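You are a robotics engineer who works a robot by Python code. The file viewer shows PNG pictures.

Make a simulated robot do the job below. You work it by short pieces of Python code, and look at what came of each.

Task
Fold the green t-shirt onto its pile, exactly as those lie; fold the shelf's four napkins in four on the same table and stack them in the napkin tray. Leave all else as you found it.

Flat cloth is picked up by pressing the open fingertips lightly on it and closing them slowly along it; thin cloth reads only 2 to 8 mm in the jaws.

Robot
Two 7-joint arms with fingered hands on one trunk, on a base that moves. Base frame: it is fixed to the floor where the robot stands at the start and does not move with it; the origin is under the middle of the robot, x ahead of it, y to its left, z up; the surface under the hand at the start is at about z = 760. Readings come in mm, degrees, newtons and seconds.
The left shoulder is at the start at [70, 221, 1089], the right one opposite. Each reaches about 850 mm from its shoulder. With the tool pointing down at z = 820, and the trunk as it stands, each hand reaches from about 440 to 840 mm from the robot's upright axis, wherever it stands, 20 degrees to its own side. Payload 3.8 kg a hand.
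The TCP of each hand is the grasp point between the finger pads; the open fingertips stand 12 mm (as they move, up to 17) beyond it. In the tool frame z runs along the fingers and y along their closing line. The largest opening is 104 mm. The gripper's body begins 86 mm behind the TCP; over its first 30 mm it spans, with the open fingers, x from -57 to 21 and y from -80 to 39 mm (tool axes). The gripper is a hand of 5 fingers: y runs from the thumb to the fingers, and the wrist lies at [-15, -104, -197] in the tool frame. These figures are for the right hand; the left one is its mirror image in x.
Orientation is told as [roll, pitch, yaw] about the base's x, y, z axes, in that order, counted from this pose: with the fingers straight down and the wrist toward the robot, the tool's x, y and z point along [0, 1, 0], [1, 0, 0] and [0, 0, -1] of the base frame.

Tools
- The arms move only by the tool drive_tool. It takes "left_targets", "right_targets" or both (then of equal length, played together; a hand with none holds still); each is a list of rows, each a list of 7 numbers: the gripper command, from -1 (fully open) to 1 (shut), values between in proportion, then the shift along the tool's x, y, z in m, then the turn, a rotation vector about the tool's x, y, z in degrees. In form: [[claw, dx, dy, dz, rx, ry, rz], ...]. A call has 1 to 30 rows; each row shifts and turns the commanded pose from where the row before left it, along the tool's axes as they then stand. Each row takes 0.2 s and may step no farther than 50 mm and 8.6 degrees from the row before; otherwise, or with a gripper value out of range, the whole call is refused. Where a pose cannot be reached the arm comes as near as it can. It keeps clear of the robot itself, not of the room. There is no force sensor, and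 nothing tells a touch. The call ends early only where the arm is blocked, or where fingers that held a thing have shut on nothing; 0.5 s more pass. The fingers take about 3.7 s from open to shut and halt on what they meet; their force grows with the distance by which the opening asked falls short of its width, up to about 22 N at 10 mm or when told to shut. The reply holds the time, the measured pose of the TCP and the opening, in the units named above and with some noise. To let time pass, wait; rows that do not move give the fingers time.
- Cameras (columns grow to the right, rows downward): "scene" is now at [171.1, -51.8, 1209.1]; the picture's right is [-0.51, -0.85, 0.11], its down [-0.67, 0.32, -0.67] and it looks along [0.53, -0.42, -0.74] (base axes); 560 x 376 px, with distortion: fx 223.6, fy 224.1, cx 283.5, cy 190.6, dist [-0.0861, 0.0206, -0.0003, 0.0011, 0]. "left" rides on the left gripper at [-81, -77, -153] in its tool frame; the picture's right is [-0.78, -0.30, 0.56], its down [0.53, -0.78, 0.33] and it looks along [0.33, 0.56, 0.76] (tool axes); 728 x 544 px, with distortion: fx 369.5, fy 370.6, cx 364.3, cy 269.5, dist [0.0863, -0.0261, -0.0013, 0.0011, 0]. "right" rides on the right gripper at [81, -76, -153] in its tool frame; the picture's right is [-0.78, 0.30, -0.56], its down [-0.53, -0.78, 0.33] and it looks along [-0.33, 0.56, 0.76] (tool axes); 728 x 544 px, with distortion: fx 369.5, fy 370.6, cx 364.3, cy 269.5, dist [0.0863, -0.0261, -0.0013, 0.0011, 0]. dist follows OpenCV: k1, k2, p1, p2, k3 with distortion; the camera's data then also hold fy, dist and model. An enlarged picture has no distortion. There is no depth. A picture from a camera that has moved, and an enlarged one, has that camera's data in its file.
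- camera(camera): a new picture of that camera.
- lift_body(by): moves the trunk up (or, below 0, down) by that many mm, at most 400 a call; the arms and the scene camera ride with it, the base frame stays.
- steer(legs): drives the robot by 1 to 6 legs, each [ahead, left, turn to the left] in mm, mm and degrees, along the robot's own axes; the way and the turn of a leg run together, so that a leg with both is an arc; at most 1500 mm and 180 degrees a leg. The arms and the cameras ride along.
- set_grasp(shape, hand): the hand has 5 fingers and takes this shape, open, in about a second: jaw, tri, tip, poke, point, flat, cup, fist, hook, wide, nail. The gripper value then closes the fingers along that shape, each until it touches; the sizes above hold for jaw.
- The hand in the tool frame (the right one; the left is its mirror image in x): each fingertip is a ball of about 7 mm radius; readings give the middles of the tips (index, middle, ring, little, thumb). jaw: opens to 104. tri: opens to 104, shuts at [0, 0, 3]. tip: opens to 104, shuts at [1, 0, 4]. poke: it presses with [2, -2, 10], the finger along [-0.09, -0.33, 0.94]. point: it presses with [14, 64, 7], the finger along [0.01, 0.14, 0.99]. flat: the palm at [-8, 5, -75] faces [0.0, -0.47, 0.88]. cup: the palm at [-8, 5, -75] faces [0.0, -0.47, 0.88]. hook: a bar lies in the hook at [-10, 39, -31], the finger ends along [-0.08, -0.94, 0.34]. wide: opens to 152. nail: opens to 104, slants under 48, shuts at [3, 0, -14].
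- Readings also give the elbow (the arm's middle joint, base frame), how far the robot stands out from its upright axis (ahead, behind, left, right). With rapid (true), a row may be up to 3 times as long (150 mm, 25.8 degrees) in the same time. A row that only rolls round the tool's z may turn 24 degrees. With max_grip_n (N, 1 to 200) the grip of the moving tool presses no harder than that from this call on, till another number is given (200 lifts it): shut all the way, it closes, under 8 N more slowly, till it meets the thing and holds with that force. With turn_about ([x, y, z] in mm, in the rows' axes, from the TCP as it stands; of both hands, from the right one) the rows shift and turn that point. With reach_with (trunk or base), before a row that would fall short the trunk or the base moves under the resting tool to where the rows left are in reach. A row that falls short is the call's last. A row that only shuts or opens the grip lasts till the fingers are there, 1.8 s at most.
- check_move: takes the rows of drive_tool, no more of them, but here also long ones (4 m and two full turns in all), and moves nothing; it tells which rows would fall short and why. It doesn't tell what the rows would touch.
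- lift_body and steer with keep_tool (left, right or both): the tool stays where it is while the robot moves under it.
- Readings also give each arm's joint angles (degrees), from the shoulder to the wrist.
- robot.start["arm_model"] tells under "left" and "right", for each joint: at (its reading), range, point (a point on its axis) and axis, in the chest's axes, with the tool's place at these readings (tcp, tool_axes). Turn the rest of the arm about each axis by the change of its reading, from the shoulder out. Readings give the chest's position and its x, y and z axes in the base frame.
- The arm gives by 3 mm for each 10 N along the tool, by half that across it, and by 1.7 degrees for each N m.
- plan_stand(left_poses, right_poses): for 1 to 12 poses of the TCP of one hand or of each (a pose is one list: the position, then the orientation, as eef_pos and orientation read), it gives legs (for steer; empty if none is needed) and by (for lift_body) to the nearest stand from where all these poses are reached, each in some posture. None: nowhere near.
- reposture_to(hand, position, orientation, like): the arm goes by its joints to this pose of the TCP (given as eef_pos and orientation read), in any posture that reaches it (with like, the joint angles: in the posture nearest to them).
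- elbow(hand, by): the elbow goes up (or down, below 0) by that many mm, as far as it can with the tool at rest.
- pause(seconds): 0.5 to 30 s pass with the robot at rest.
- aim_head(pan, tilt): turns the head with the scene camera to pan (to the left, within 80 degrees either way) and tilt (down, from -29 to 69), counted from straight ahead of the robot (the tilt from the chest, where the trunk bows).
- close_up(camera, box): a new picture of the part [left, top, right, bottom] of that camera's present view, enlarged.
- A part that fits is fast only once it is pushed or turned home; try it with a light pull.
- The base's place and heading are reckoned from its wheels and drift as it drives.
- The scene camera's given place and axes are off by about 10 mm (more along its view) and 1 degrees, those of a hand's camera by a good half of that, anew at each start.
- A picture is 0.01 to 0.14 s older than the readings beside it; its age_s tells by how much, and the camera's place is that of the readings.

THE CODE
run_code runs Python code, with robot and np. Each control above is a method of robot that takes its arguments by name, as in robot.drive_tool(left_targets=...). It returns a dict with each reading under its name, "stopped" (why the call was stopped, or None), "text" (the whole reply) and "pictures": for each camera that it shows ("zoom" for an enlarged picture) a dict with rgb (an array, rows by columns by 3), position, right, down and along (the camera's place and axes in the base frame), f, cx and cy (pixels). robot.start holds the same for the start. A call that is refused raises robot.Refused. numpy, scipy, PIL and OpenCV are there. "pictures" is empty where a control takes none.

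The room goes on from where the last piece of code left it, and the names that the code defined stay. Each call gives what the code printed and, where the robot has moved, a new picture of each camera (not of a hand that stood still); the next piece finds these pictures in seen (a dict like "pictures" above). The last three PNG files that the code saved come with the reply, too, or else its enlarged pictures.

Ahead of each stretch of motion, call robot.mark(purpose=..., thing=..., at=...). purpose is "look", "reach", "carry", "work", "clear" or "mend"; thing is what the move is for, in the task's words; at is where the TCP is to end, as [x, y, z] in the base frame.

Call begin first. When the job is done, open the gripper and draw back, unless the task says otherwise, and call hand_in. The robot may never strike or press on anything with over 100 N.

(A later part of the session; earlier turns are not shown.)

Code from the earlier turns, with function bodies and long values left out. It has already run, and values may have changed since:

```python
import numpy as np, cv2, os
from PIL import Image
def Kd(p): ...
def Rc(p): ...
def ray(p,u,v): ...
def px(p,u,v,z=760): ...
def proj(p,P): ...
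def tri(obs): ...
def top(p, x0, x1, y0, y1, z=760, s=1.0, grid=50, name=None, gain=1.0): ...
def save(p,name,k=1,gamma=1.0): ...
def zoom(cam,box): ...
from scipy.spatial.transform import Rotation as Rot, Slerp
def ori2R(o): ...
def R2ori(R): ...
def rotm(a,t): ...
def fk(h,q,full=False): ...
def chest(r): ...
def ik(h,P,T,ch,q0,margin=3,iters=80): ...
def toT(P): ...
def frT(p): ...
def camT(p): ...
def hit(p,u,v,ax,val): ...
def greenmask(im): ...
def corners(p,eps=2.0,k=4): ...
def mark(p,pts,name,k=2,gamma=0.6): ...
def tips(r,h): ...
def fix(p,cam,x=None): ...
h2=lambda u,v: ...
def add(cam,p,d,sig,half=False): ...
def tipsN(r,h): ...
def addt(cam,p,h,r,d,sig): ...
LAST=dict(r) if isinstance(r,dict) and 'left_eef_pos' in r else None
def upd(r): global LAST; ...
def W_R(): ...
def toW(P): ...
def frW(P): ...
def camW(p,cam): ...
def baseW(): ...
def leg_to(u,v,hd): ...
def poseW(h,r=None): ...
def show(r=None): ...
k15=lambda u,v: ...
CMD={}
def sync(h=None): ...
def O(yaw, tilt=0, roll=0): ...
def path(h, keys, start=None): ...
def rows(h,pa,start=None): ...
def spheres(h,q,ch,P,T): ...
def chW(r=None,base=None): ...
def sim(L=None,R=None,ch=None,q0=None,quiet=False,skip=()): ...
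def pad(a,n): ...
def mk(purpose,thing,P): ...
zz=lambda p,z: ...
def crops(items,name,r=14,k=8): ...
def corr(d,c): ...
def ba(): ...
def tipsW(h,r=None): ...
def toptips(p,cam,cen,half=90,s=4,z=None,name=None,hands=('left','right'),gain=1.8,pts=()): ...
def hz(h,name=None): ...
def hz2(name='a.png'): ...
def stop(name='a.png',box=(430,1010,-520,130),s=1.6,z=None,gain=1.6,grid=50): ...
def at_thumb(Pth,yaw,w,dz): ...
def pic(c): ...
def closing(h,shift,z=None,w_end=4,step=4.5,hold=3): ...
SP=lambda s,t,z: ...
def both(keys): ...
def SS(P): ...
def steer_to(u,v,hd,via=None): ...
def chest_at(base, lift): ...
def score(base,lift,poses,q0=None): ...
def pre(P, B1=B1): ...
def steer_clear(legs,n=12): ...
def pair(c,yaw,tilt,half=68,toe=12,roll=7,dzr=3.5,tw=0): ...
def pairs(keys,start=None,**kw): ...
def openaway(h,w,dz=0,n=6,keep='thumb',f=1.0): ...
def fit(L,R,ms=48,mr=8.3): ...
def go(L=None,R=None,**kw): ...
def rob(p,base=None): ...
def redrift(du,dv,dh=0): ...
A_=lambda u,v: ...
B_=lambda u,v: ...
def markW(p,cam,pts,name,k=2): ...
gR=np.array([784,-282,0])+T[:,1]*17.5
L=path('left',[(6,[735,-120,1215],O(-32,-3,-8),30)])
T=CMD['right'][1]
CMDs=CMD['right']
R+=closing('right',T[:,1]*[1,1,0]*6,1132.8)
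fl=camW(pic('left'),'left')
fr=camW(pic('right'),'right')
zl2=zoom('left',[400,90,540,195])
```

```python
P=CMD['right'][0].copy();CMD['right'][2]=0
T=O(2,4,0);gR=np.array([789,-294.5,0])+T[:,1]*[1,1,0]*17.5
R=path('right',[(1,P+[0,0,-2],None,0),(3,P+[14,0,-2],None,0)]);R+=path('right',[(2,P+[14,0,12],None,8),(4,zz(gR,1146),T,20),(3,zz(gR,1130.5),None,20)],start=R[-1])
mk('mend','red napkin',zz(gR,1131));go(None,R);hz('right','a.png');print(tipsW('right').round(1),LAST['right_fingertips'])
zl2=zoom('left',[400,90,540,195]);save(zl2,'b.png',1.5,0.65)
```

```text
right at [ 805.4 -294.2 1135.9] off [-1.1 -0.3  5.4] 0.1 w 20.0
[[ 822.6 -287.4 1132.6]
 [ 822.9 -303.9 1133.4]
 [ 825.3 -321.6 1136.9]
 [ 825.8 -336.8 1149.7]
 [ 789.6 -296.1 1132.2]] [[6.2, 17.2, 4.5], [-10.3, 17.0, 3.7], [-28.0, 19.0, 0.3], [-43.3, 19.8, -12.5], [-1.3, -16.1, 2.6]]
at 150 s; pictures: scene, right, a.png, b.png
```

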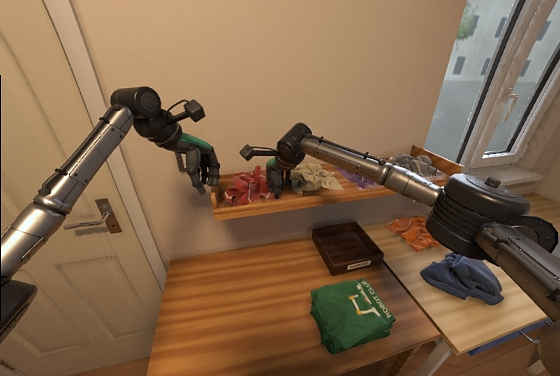

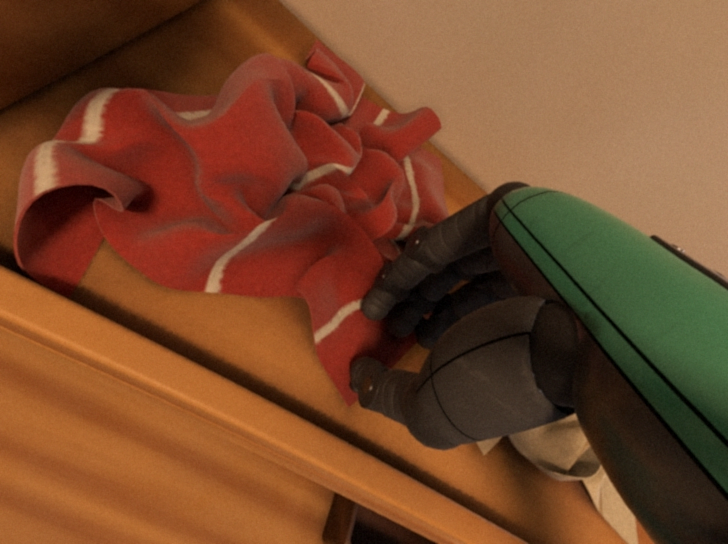

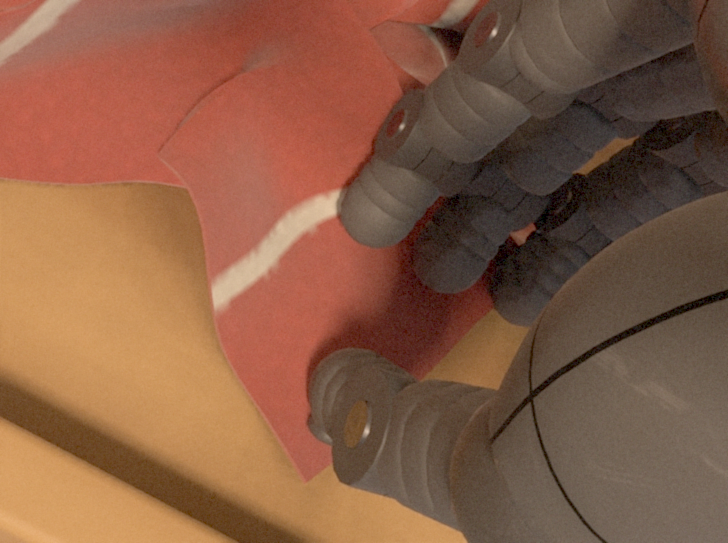

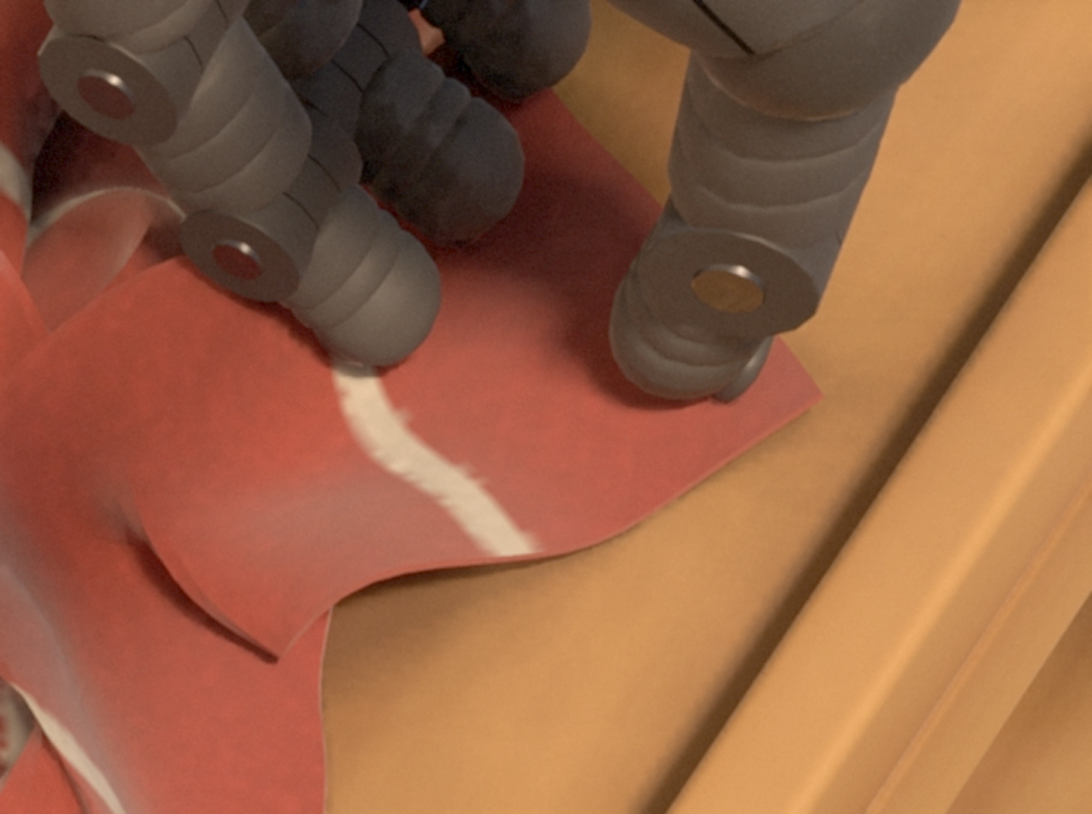

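```python
def pinch(h,shift,z,dtilt=3,w_end=4,step=4.0,hold=3,start=None):
    P,T,w=start or CMD[h];n=int(np.ceil((w-w_end)/step));d=T[:,1]*[1,1,0];d/=np.linalg.norm(d)
    P0=np.array(zz(P,z));P1=P0+d*shift;T1=T@Rot.from_euler('x',-dtilt,degrees=True).as_matrix()
    pa=path(h,[(n,P1,T1,w_end)],start=[P0,T,w]);return pa+[[P1,T1,0.]]*hold
go(None,pinch('right',5,1132.6));hz('right','a.png');print(tipsW('right').round(1),LAST['right_fingertips'])
zl2=zoom('left',[400,90,540,195]);save(zl2,'b.png',1.5,0.65)
```

```text
right at [ 810.8 -294.1 1133.8] off [-0.6 -0.4  1.2] 0.1 w 2.0
[[ 819.6 -286.9 1130.7]
 [ 815.9 -304.  1133.4]
 [ 815.7 -321.9 1134.6]
 [ 817.  -336.3 1146.3]
 [ 813.6 -292.6 1135.5]] [[6.9, 8.6, 4.2], [-10.1, 4.7, 1.0], [-28.0, 4.0, -0.3], [-42.4, 6.2, -11.8], [1.4, 3.0, -1.4]]
at 152 s; pictures: scene, right, a.png, b.png
```

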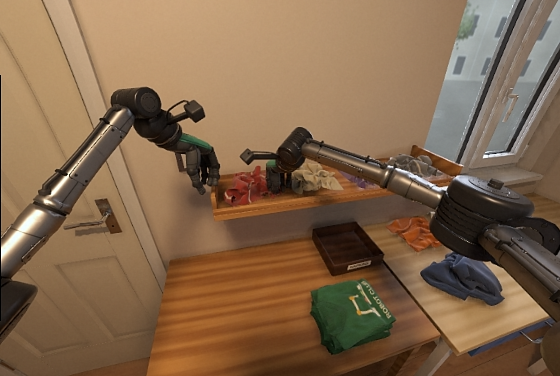

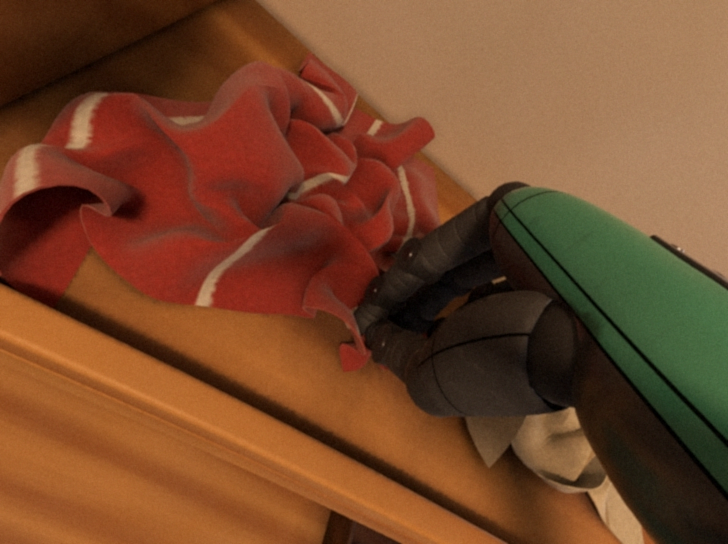

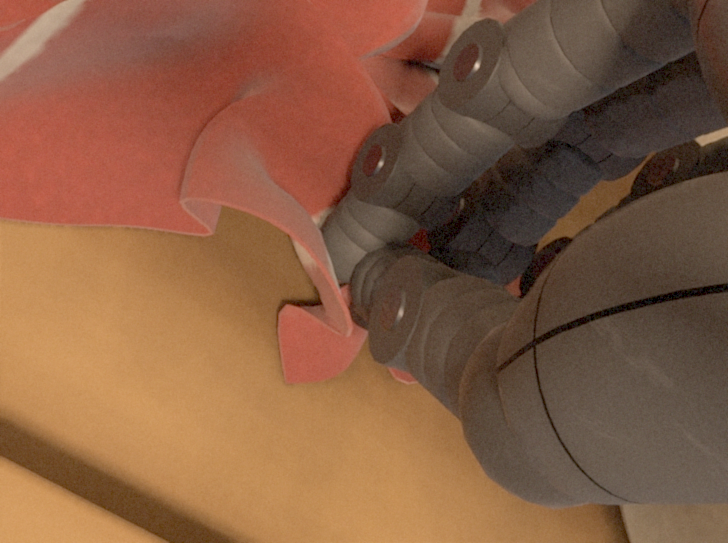

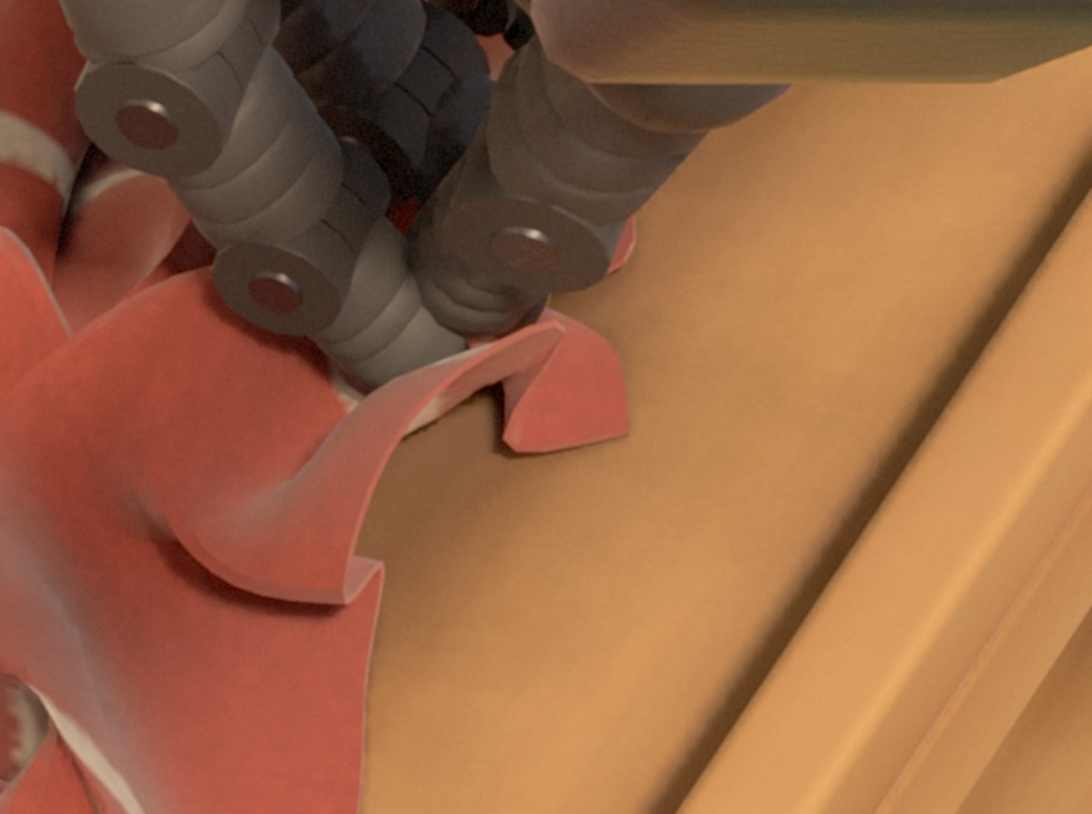

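```python
R=path('right',[(2,[808,-295,1150],None,0),(4,[780,-305,1215],O(8,10),0)])
mk('carry','red napkin',[780,-305,1215]);go(None,R);hz('right','a.png');print(LAST['right_fingertips'])
zl2=zoom('left',[270,0,660,290]);save(zl2,'b.png',1.5,0.65)
```

```text
right at [ 778.8 -305.  1215.3] off [-1.2  0.   0.3] 0.1 w 1.8
[[7.1, 7.8, 4.6], [-11.1, 5.3, 4.9], [-28.2, 2.7, 0.3], [-41.0, 4.8, -11.9], [-0.1, -1.2, 0.2]]
at 154 s; pictures: scene, right, a.png, b.png
```

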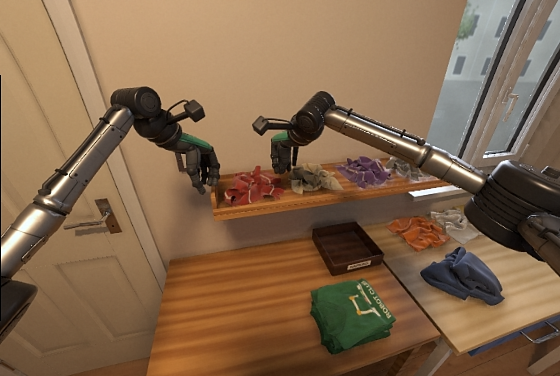

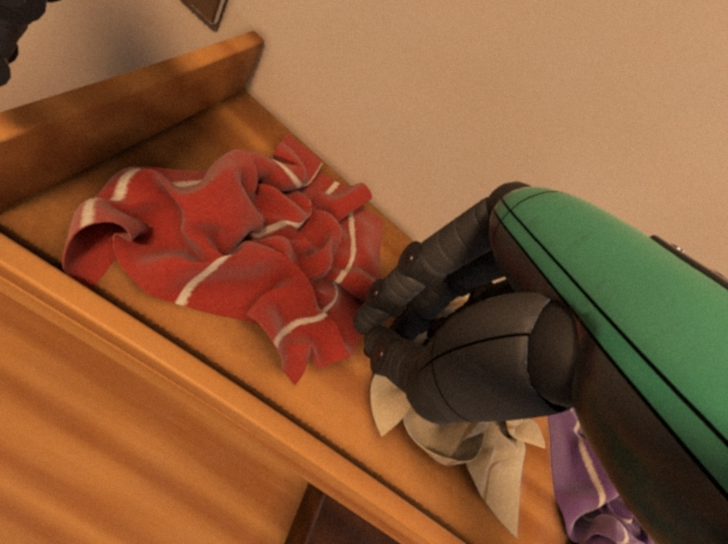

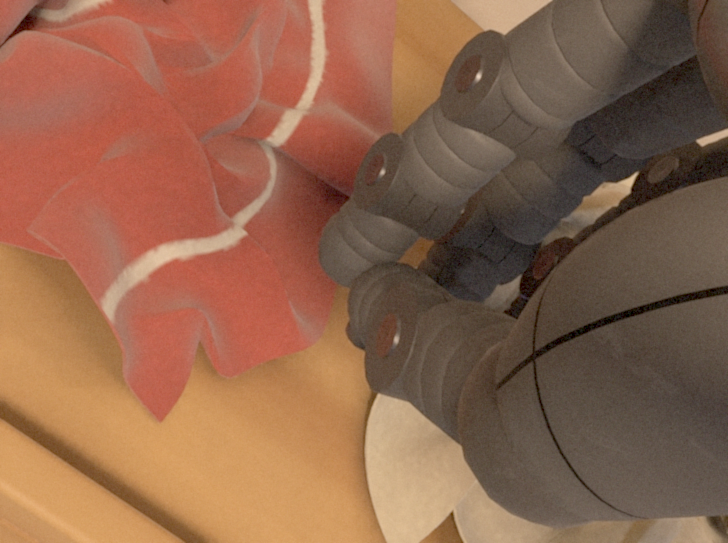

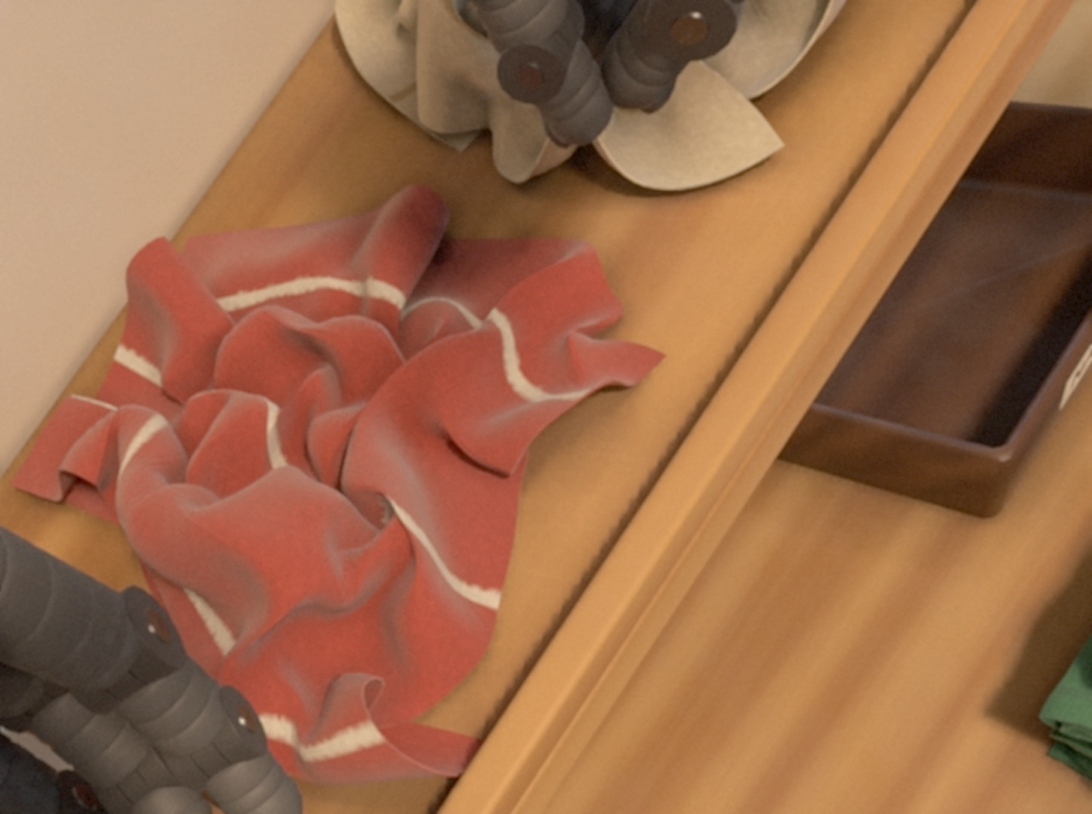

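```python
fl=camW(zl2,'left');zr2=zoom('right',[230,250,400,400]);fr=camW(zr2,'right');save(zr2,'a.png',1.5,0.65)
Image.fromarray(np.hstack([top(c,750,870,-345,-225,z=1122,s=6,gain=1.5,grid=10) for c in (fl,fr)])).save('b.png')
print(tri([(fl,*k15(664,354)),(camW(pic('right'),'right'),296,385)]))
```

```text
(array([ 787.3, -309.6, 1116.8]), [1.6, 1.6])
at 154 s; pictures: a.png, b.png
```

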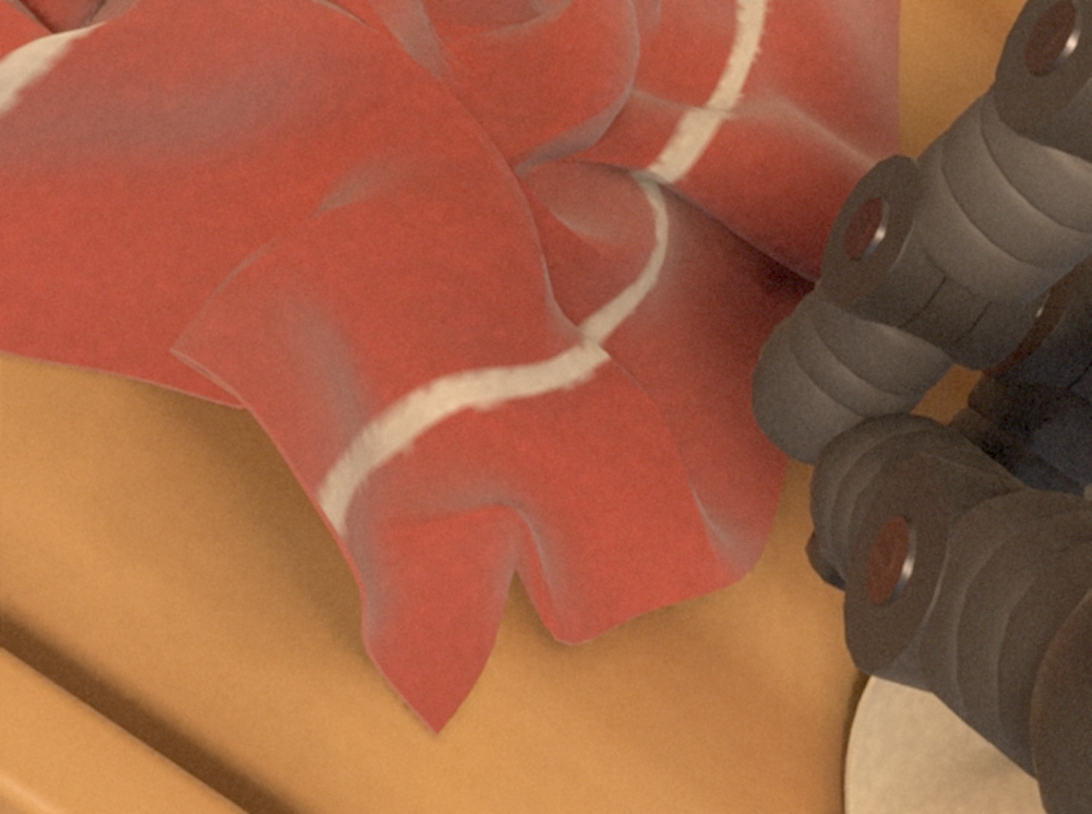

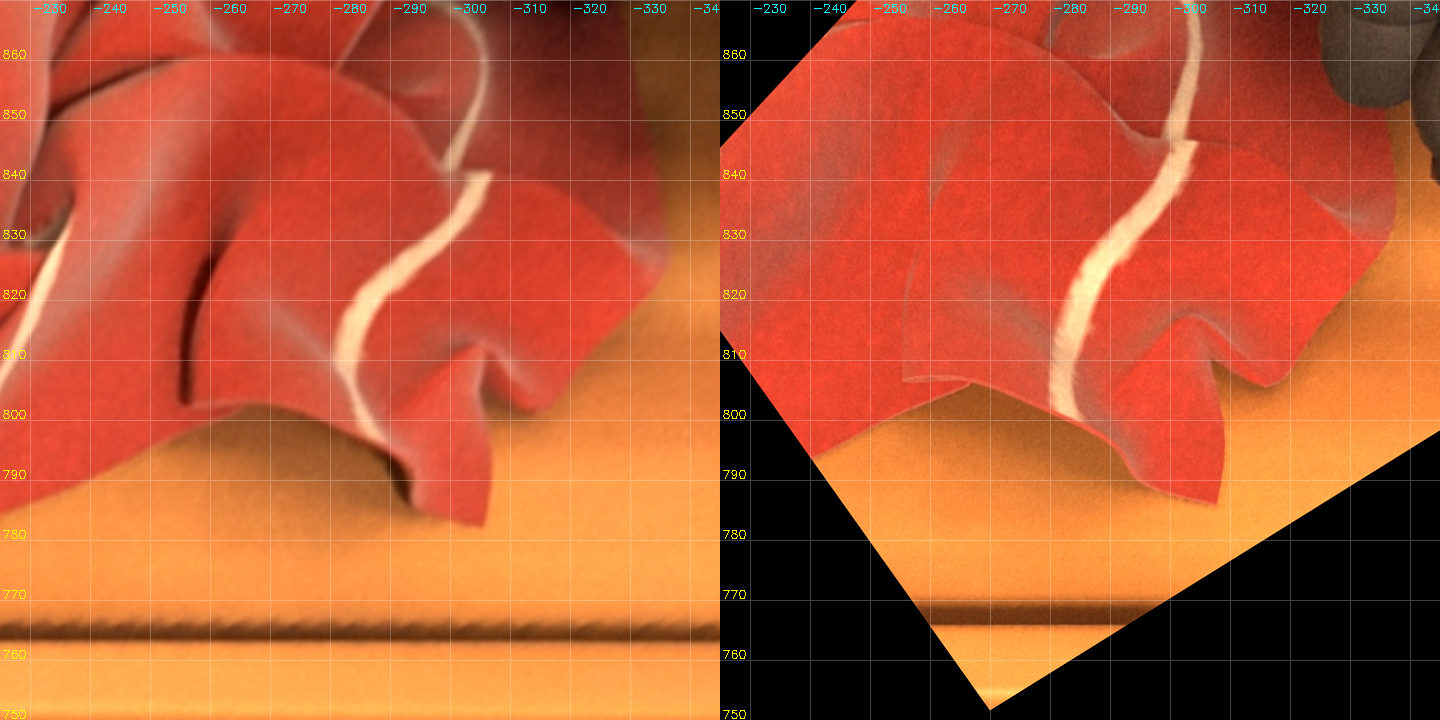

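```python
T=O(50,4,0);gR=np.array([796,-306,0])+T[:,1]*[1,1,0]*24.5
R=path('right',[(6,zz(gR,1160),T,34),(3,zz(gR,1133),None,34)])
sim(None,R);mk('mend','red napkin',zz(gR,1133));go(None,R);hz('right','a.png');print(tipsW('right').round(1),LAST['right_fingertips'])
```

```text
ik {'left': (0, 0), 'right': (np.float64(0.2), 5)} near {('right', 'lip'): (33, 8, 'hand4')} {'left': [75, 12, -41, 66, 56, -87, 8], 'right': [84, 22, -68, 41, 95, -64, -38]}
right at [ 810.8 -287.2 1136. ] off [-0.9  0.1  3. ] 0.4 w 30.6
[[ 821.1 -264.3 1134.1]
 [ 834.9 -275.5 1133.8]
 [ 848.6 -286.4 1138.5]
 [ 859.1 -296.2 1150.6]
 [ 794.9 -305.6 1131.4]] [[6.8, 23.9, 3.7], [-10.9, 24.2, 4.1], [-28.5, 25.0, -0.5], [-42.8, 25.2, -12.6], [0.3, -24.6, 2.7]]
at 156 s; pictures: scene, right, a.png
```

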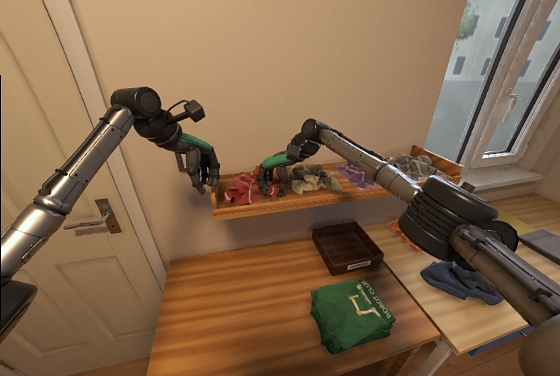

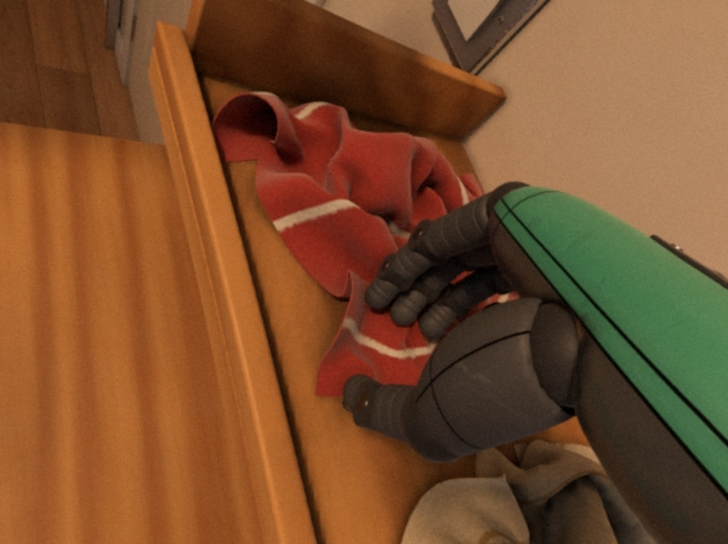

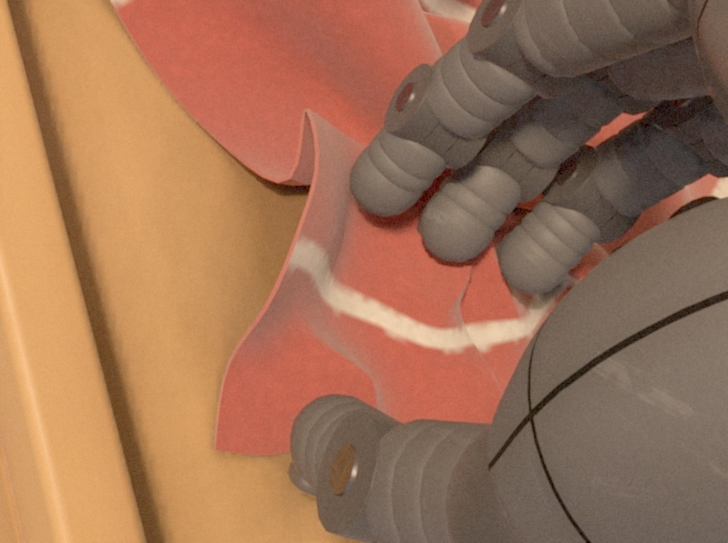

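```python
CMD['right'][2]=32
go(None,pinch('right',9,1133,dtilt=0),max_grip_n=12);hz('right','a.png');print(tipsW('right').round(1),LAST['right_fingertips'])
zl2=zoom('left',[400,90,540,195]);save(zl2,'b.png',1.5,0.65)
```

```text
right at [ 817.6 -280.1 1133.9] off [0.1 0.3 0.9] 0.3 w 10.4
[[ 819.9 -267.4 1132.1]
 [ 833.5 -277.8 1132.1]
 [ 844.4 -292.  1134.6]
 [ 856.6 -301.1 1146. ]
 [ 815.3 -281.8 1133.5]] [[6.4, 11.0, 2.6], [-10.7, 11.8, 2.7], [-28.2, 8.1, -0.1], [-43.4, 9.9, -11.4], [0.7, -2.8, 0.2]]
at 159 s; pictures: scene, right, a.png, b.png
```

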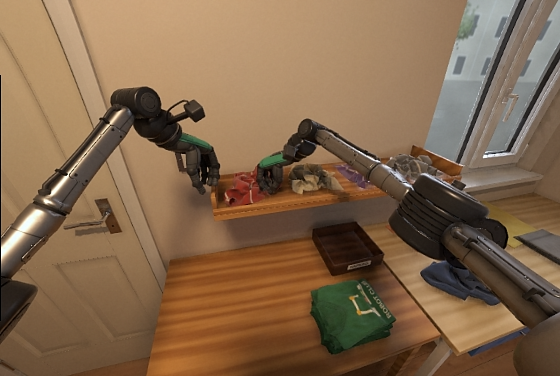

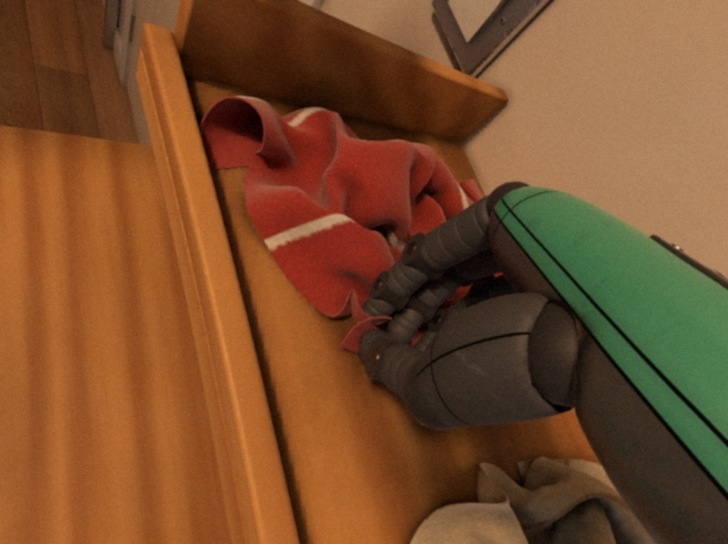

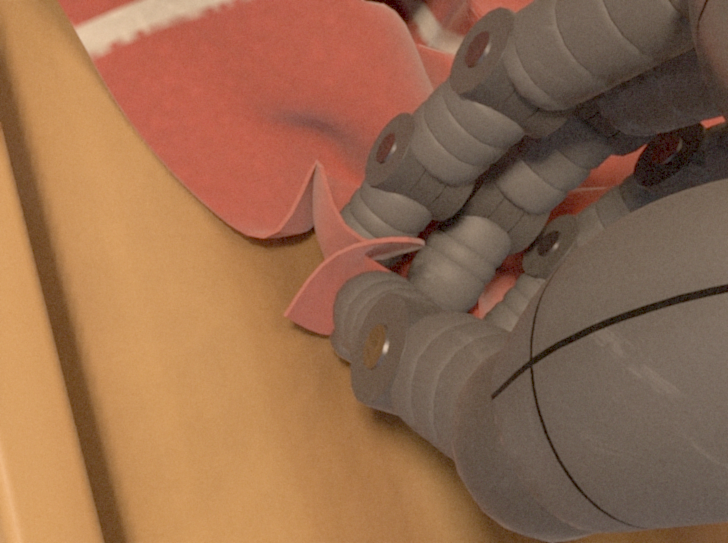

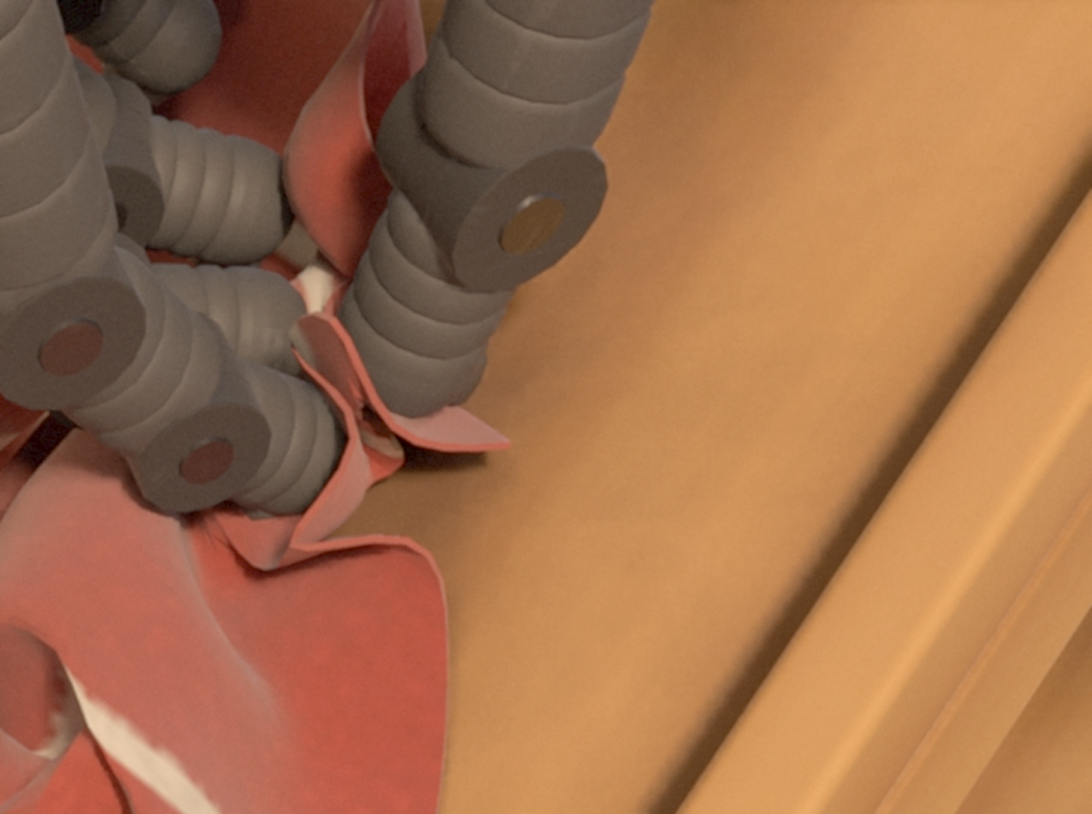

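```python
P=CMD['right'][0]
R=path('right',[(2,P+[0,0,5],None,0),(2,P+[-2,0,22],None,0),(6,[770,-320,1270],O(35,20),0)])
sim(None,R);mk('carry','red napkin',[770,-320,1270]);go(None,R,max_grip_n=15);print(LAST['right_fingertips'])
zs=zoom('scene',[200,100,330,215]);save(zs,'a.png',2,0.65);zl2=zoom('left',[240,0,620,340]);save(zl2,'b.png',1.5,0.65)
```

```text
ik {'left': (0, 0), 'right': (np.float64(0.1), 0)} near {} {'left': [75, 12, -41, 66, 56, -87, 8], 'right': [84, 46, -61, 81, 85, -55, -4]}
right at [ 770.  -319.7 1270. ] off [0.  0.3 0. ] 0.1 w 5.6
[[6.4, 11.1, 4.0], [-11.2, 9.7, 3.8], [-28.1, 5.0, 0.2], [-42.5, 6.9, -11.9], [0.7, -2.9, 1.1]]
at 162 s; pictures: scene, right, a.png, b.png
```

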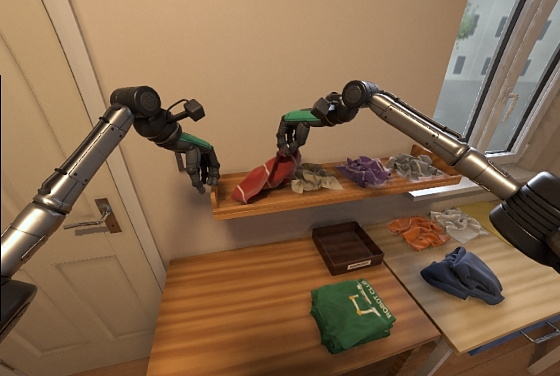

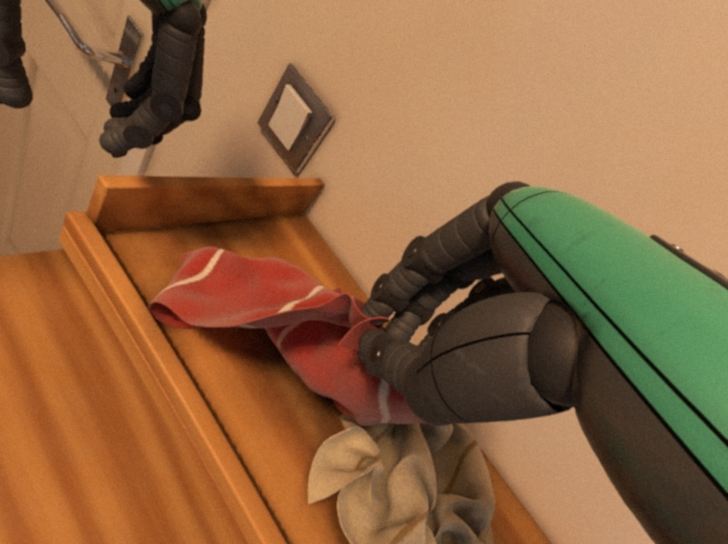

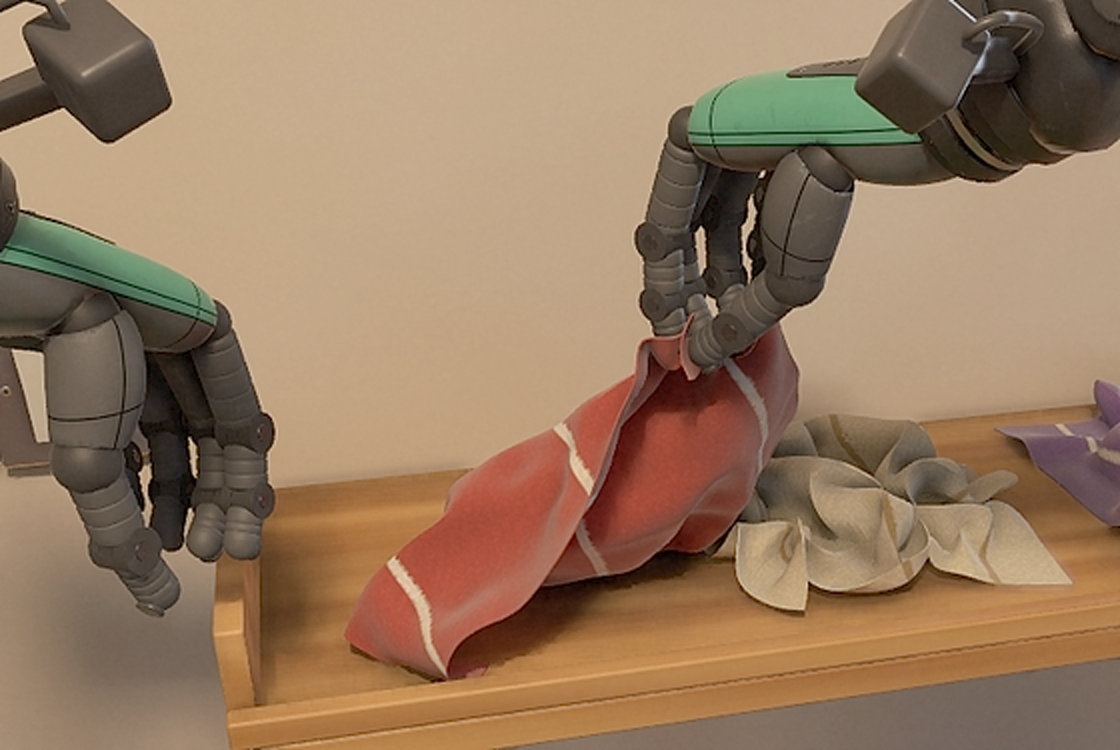

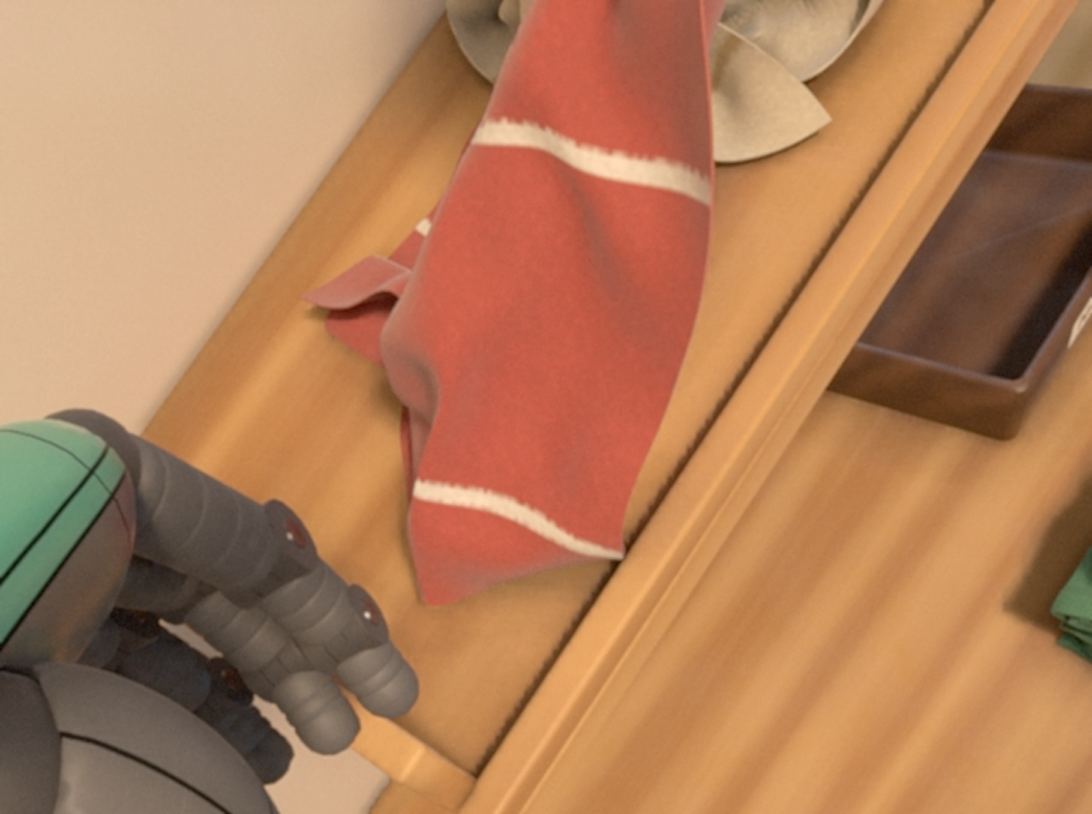

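```python
R=path('right',[(5,[715,-290,1385],O(40,35),0),(6,[600,-250,1340],O(45,35),0),(4,[590,-240,1250],O(45,30),0)])
L=path('left',[(5,[660,0,1200],O(-40,10,0),45),(10,[560,30,1050],O(-65,25,0),45)])
sim(L,R);r=go(L,R,check=True)
if r['text'].startswith('every row'):
    mk('carry','red napkin',[590,-240,1250]);go(L,R);upd(robot.aim_head(pan=-3,tilt=47))
    zs=zoom('scene',[170,60,430,330]);save(zs,'a.png',2,0.65)
```

```text
ik {'left': (np.float64(0.1), 0), 'right': (np.float64(0.0), 14)} near {} {'left': [4, 48, -5, 113, 95, -61, -50], 'right': [74, 71, -61, 128, 76, -38, 18]}
every row is in reach
left fingertips at the last pose, as now bent (base frame): [[535.0, -168.0, 1056.0], [552.0, -166.0, 1056.0], [568.0, -162.0, 1060.0], [583.0, -158.0, 1072.0], [535.0, -126.0, 1038.0]]
right fingertips at the last pose, as now bent (base frame): [[493.0, -402.0, 1252.0], [500.0, -417.0, 1252.0], [502.0, -435.0, 1253.0], [505.0, -450.0, 1264.0], [483.0, -412.0, 1248.0]]
left at [ 558.8   29.4 1050.4] off [-1.2 -0.6  0.4] 0.2 w 44.4
right at [ 589.4 -239.5 1250.2] off [-0.6  0.5  0.2] 0.1 w 5.6
at 168 s; pictures: scene, right, left, a.png
```

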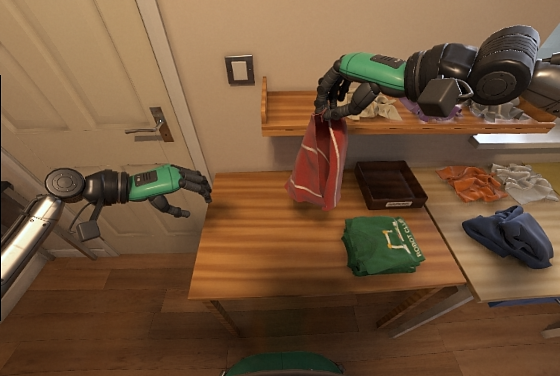

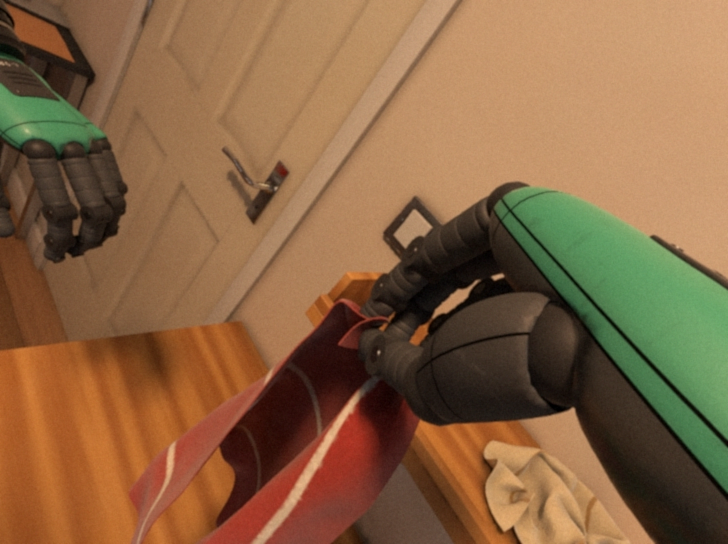

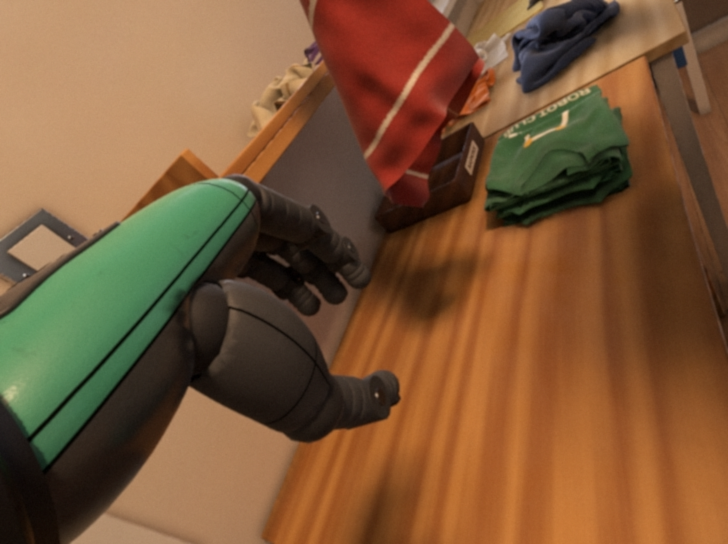

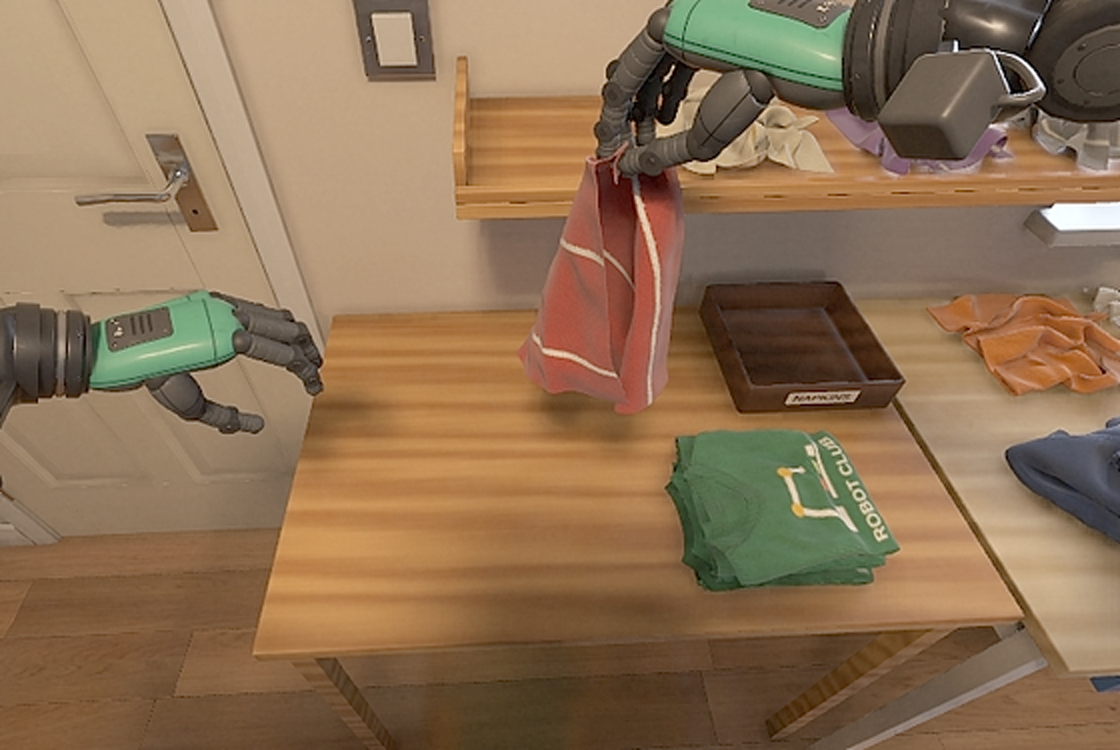

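```python
zs=zoom('scene',[265,150,360,214]);save(zs,'a.png',2,0.6);zl2=zoom('left',[300,0,540,220]);save(zl2,'b.png',1.5,0.6);zr2=zoom('right',[110,290,430,544]);save(zr2,'c.png',1.5,0.6)
```

```text
at 169 s; pictures: a.png, b.png, c.png
```

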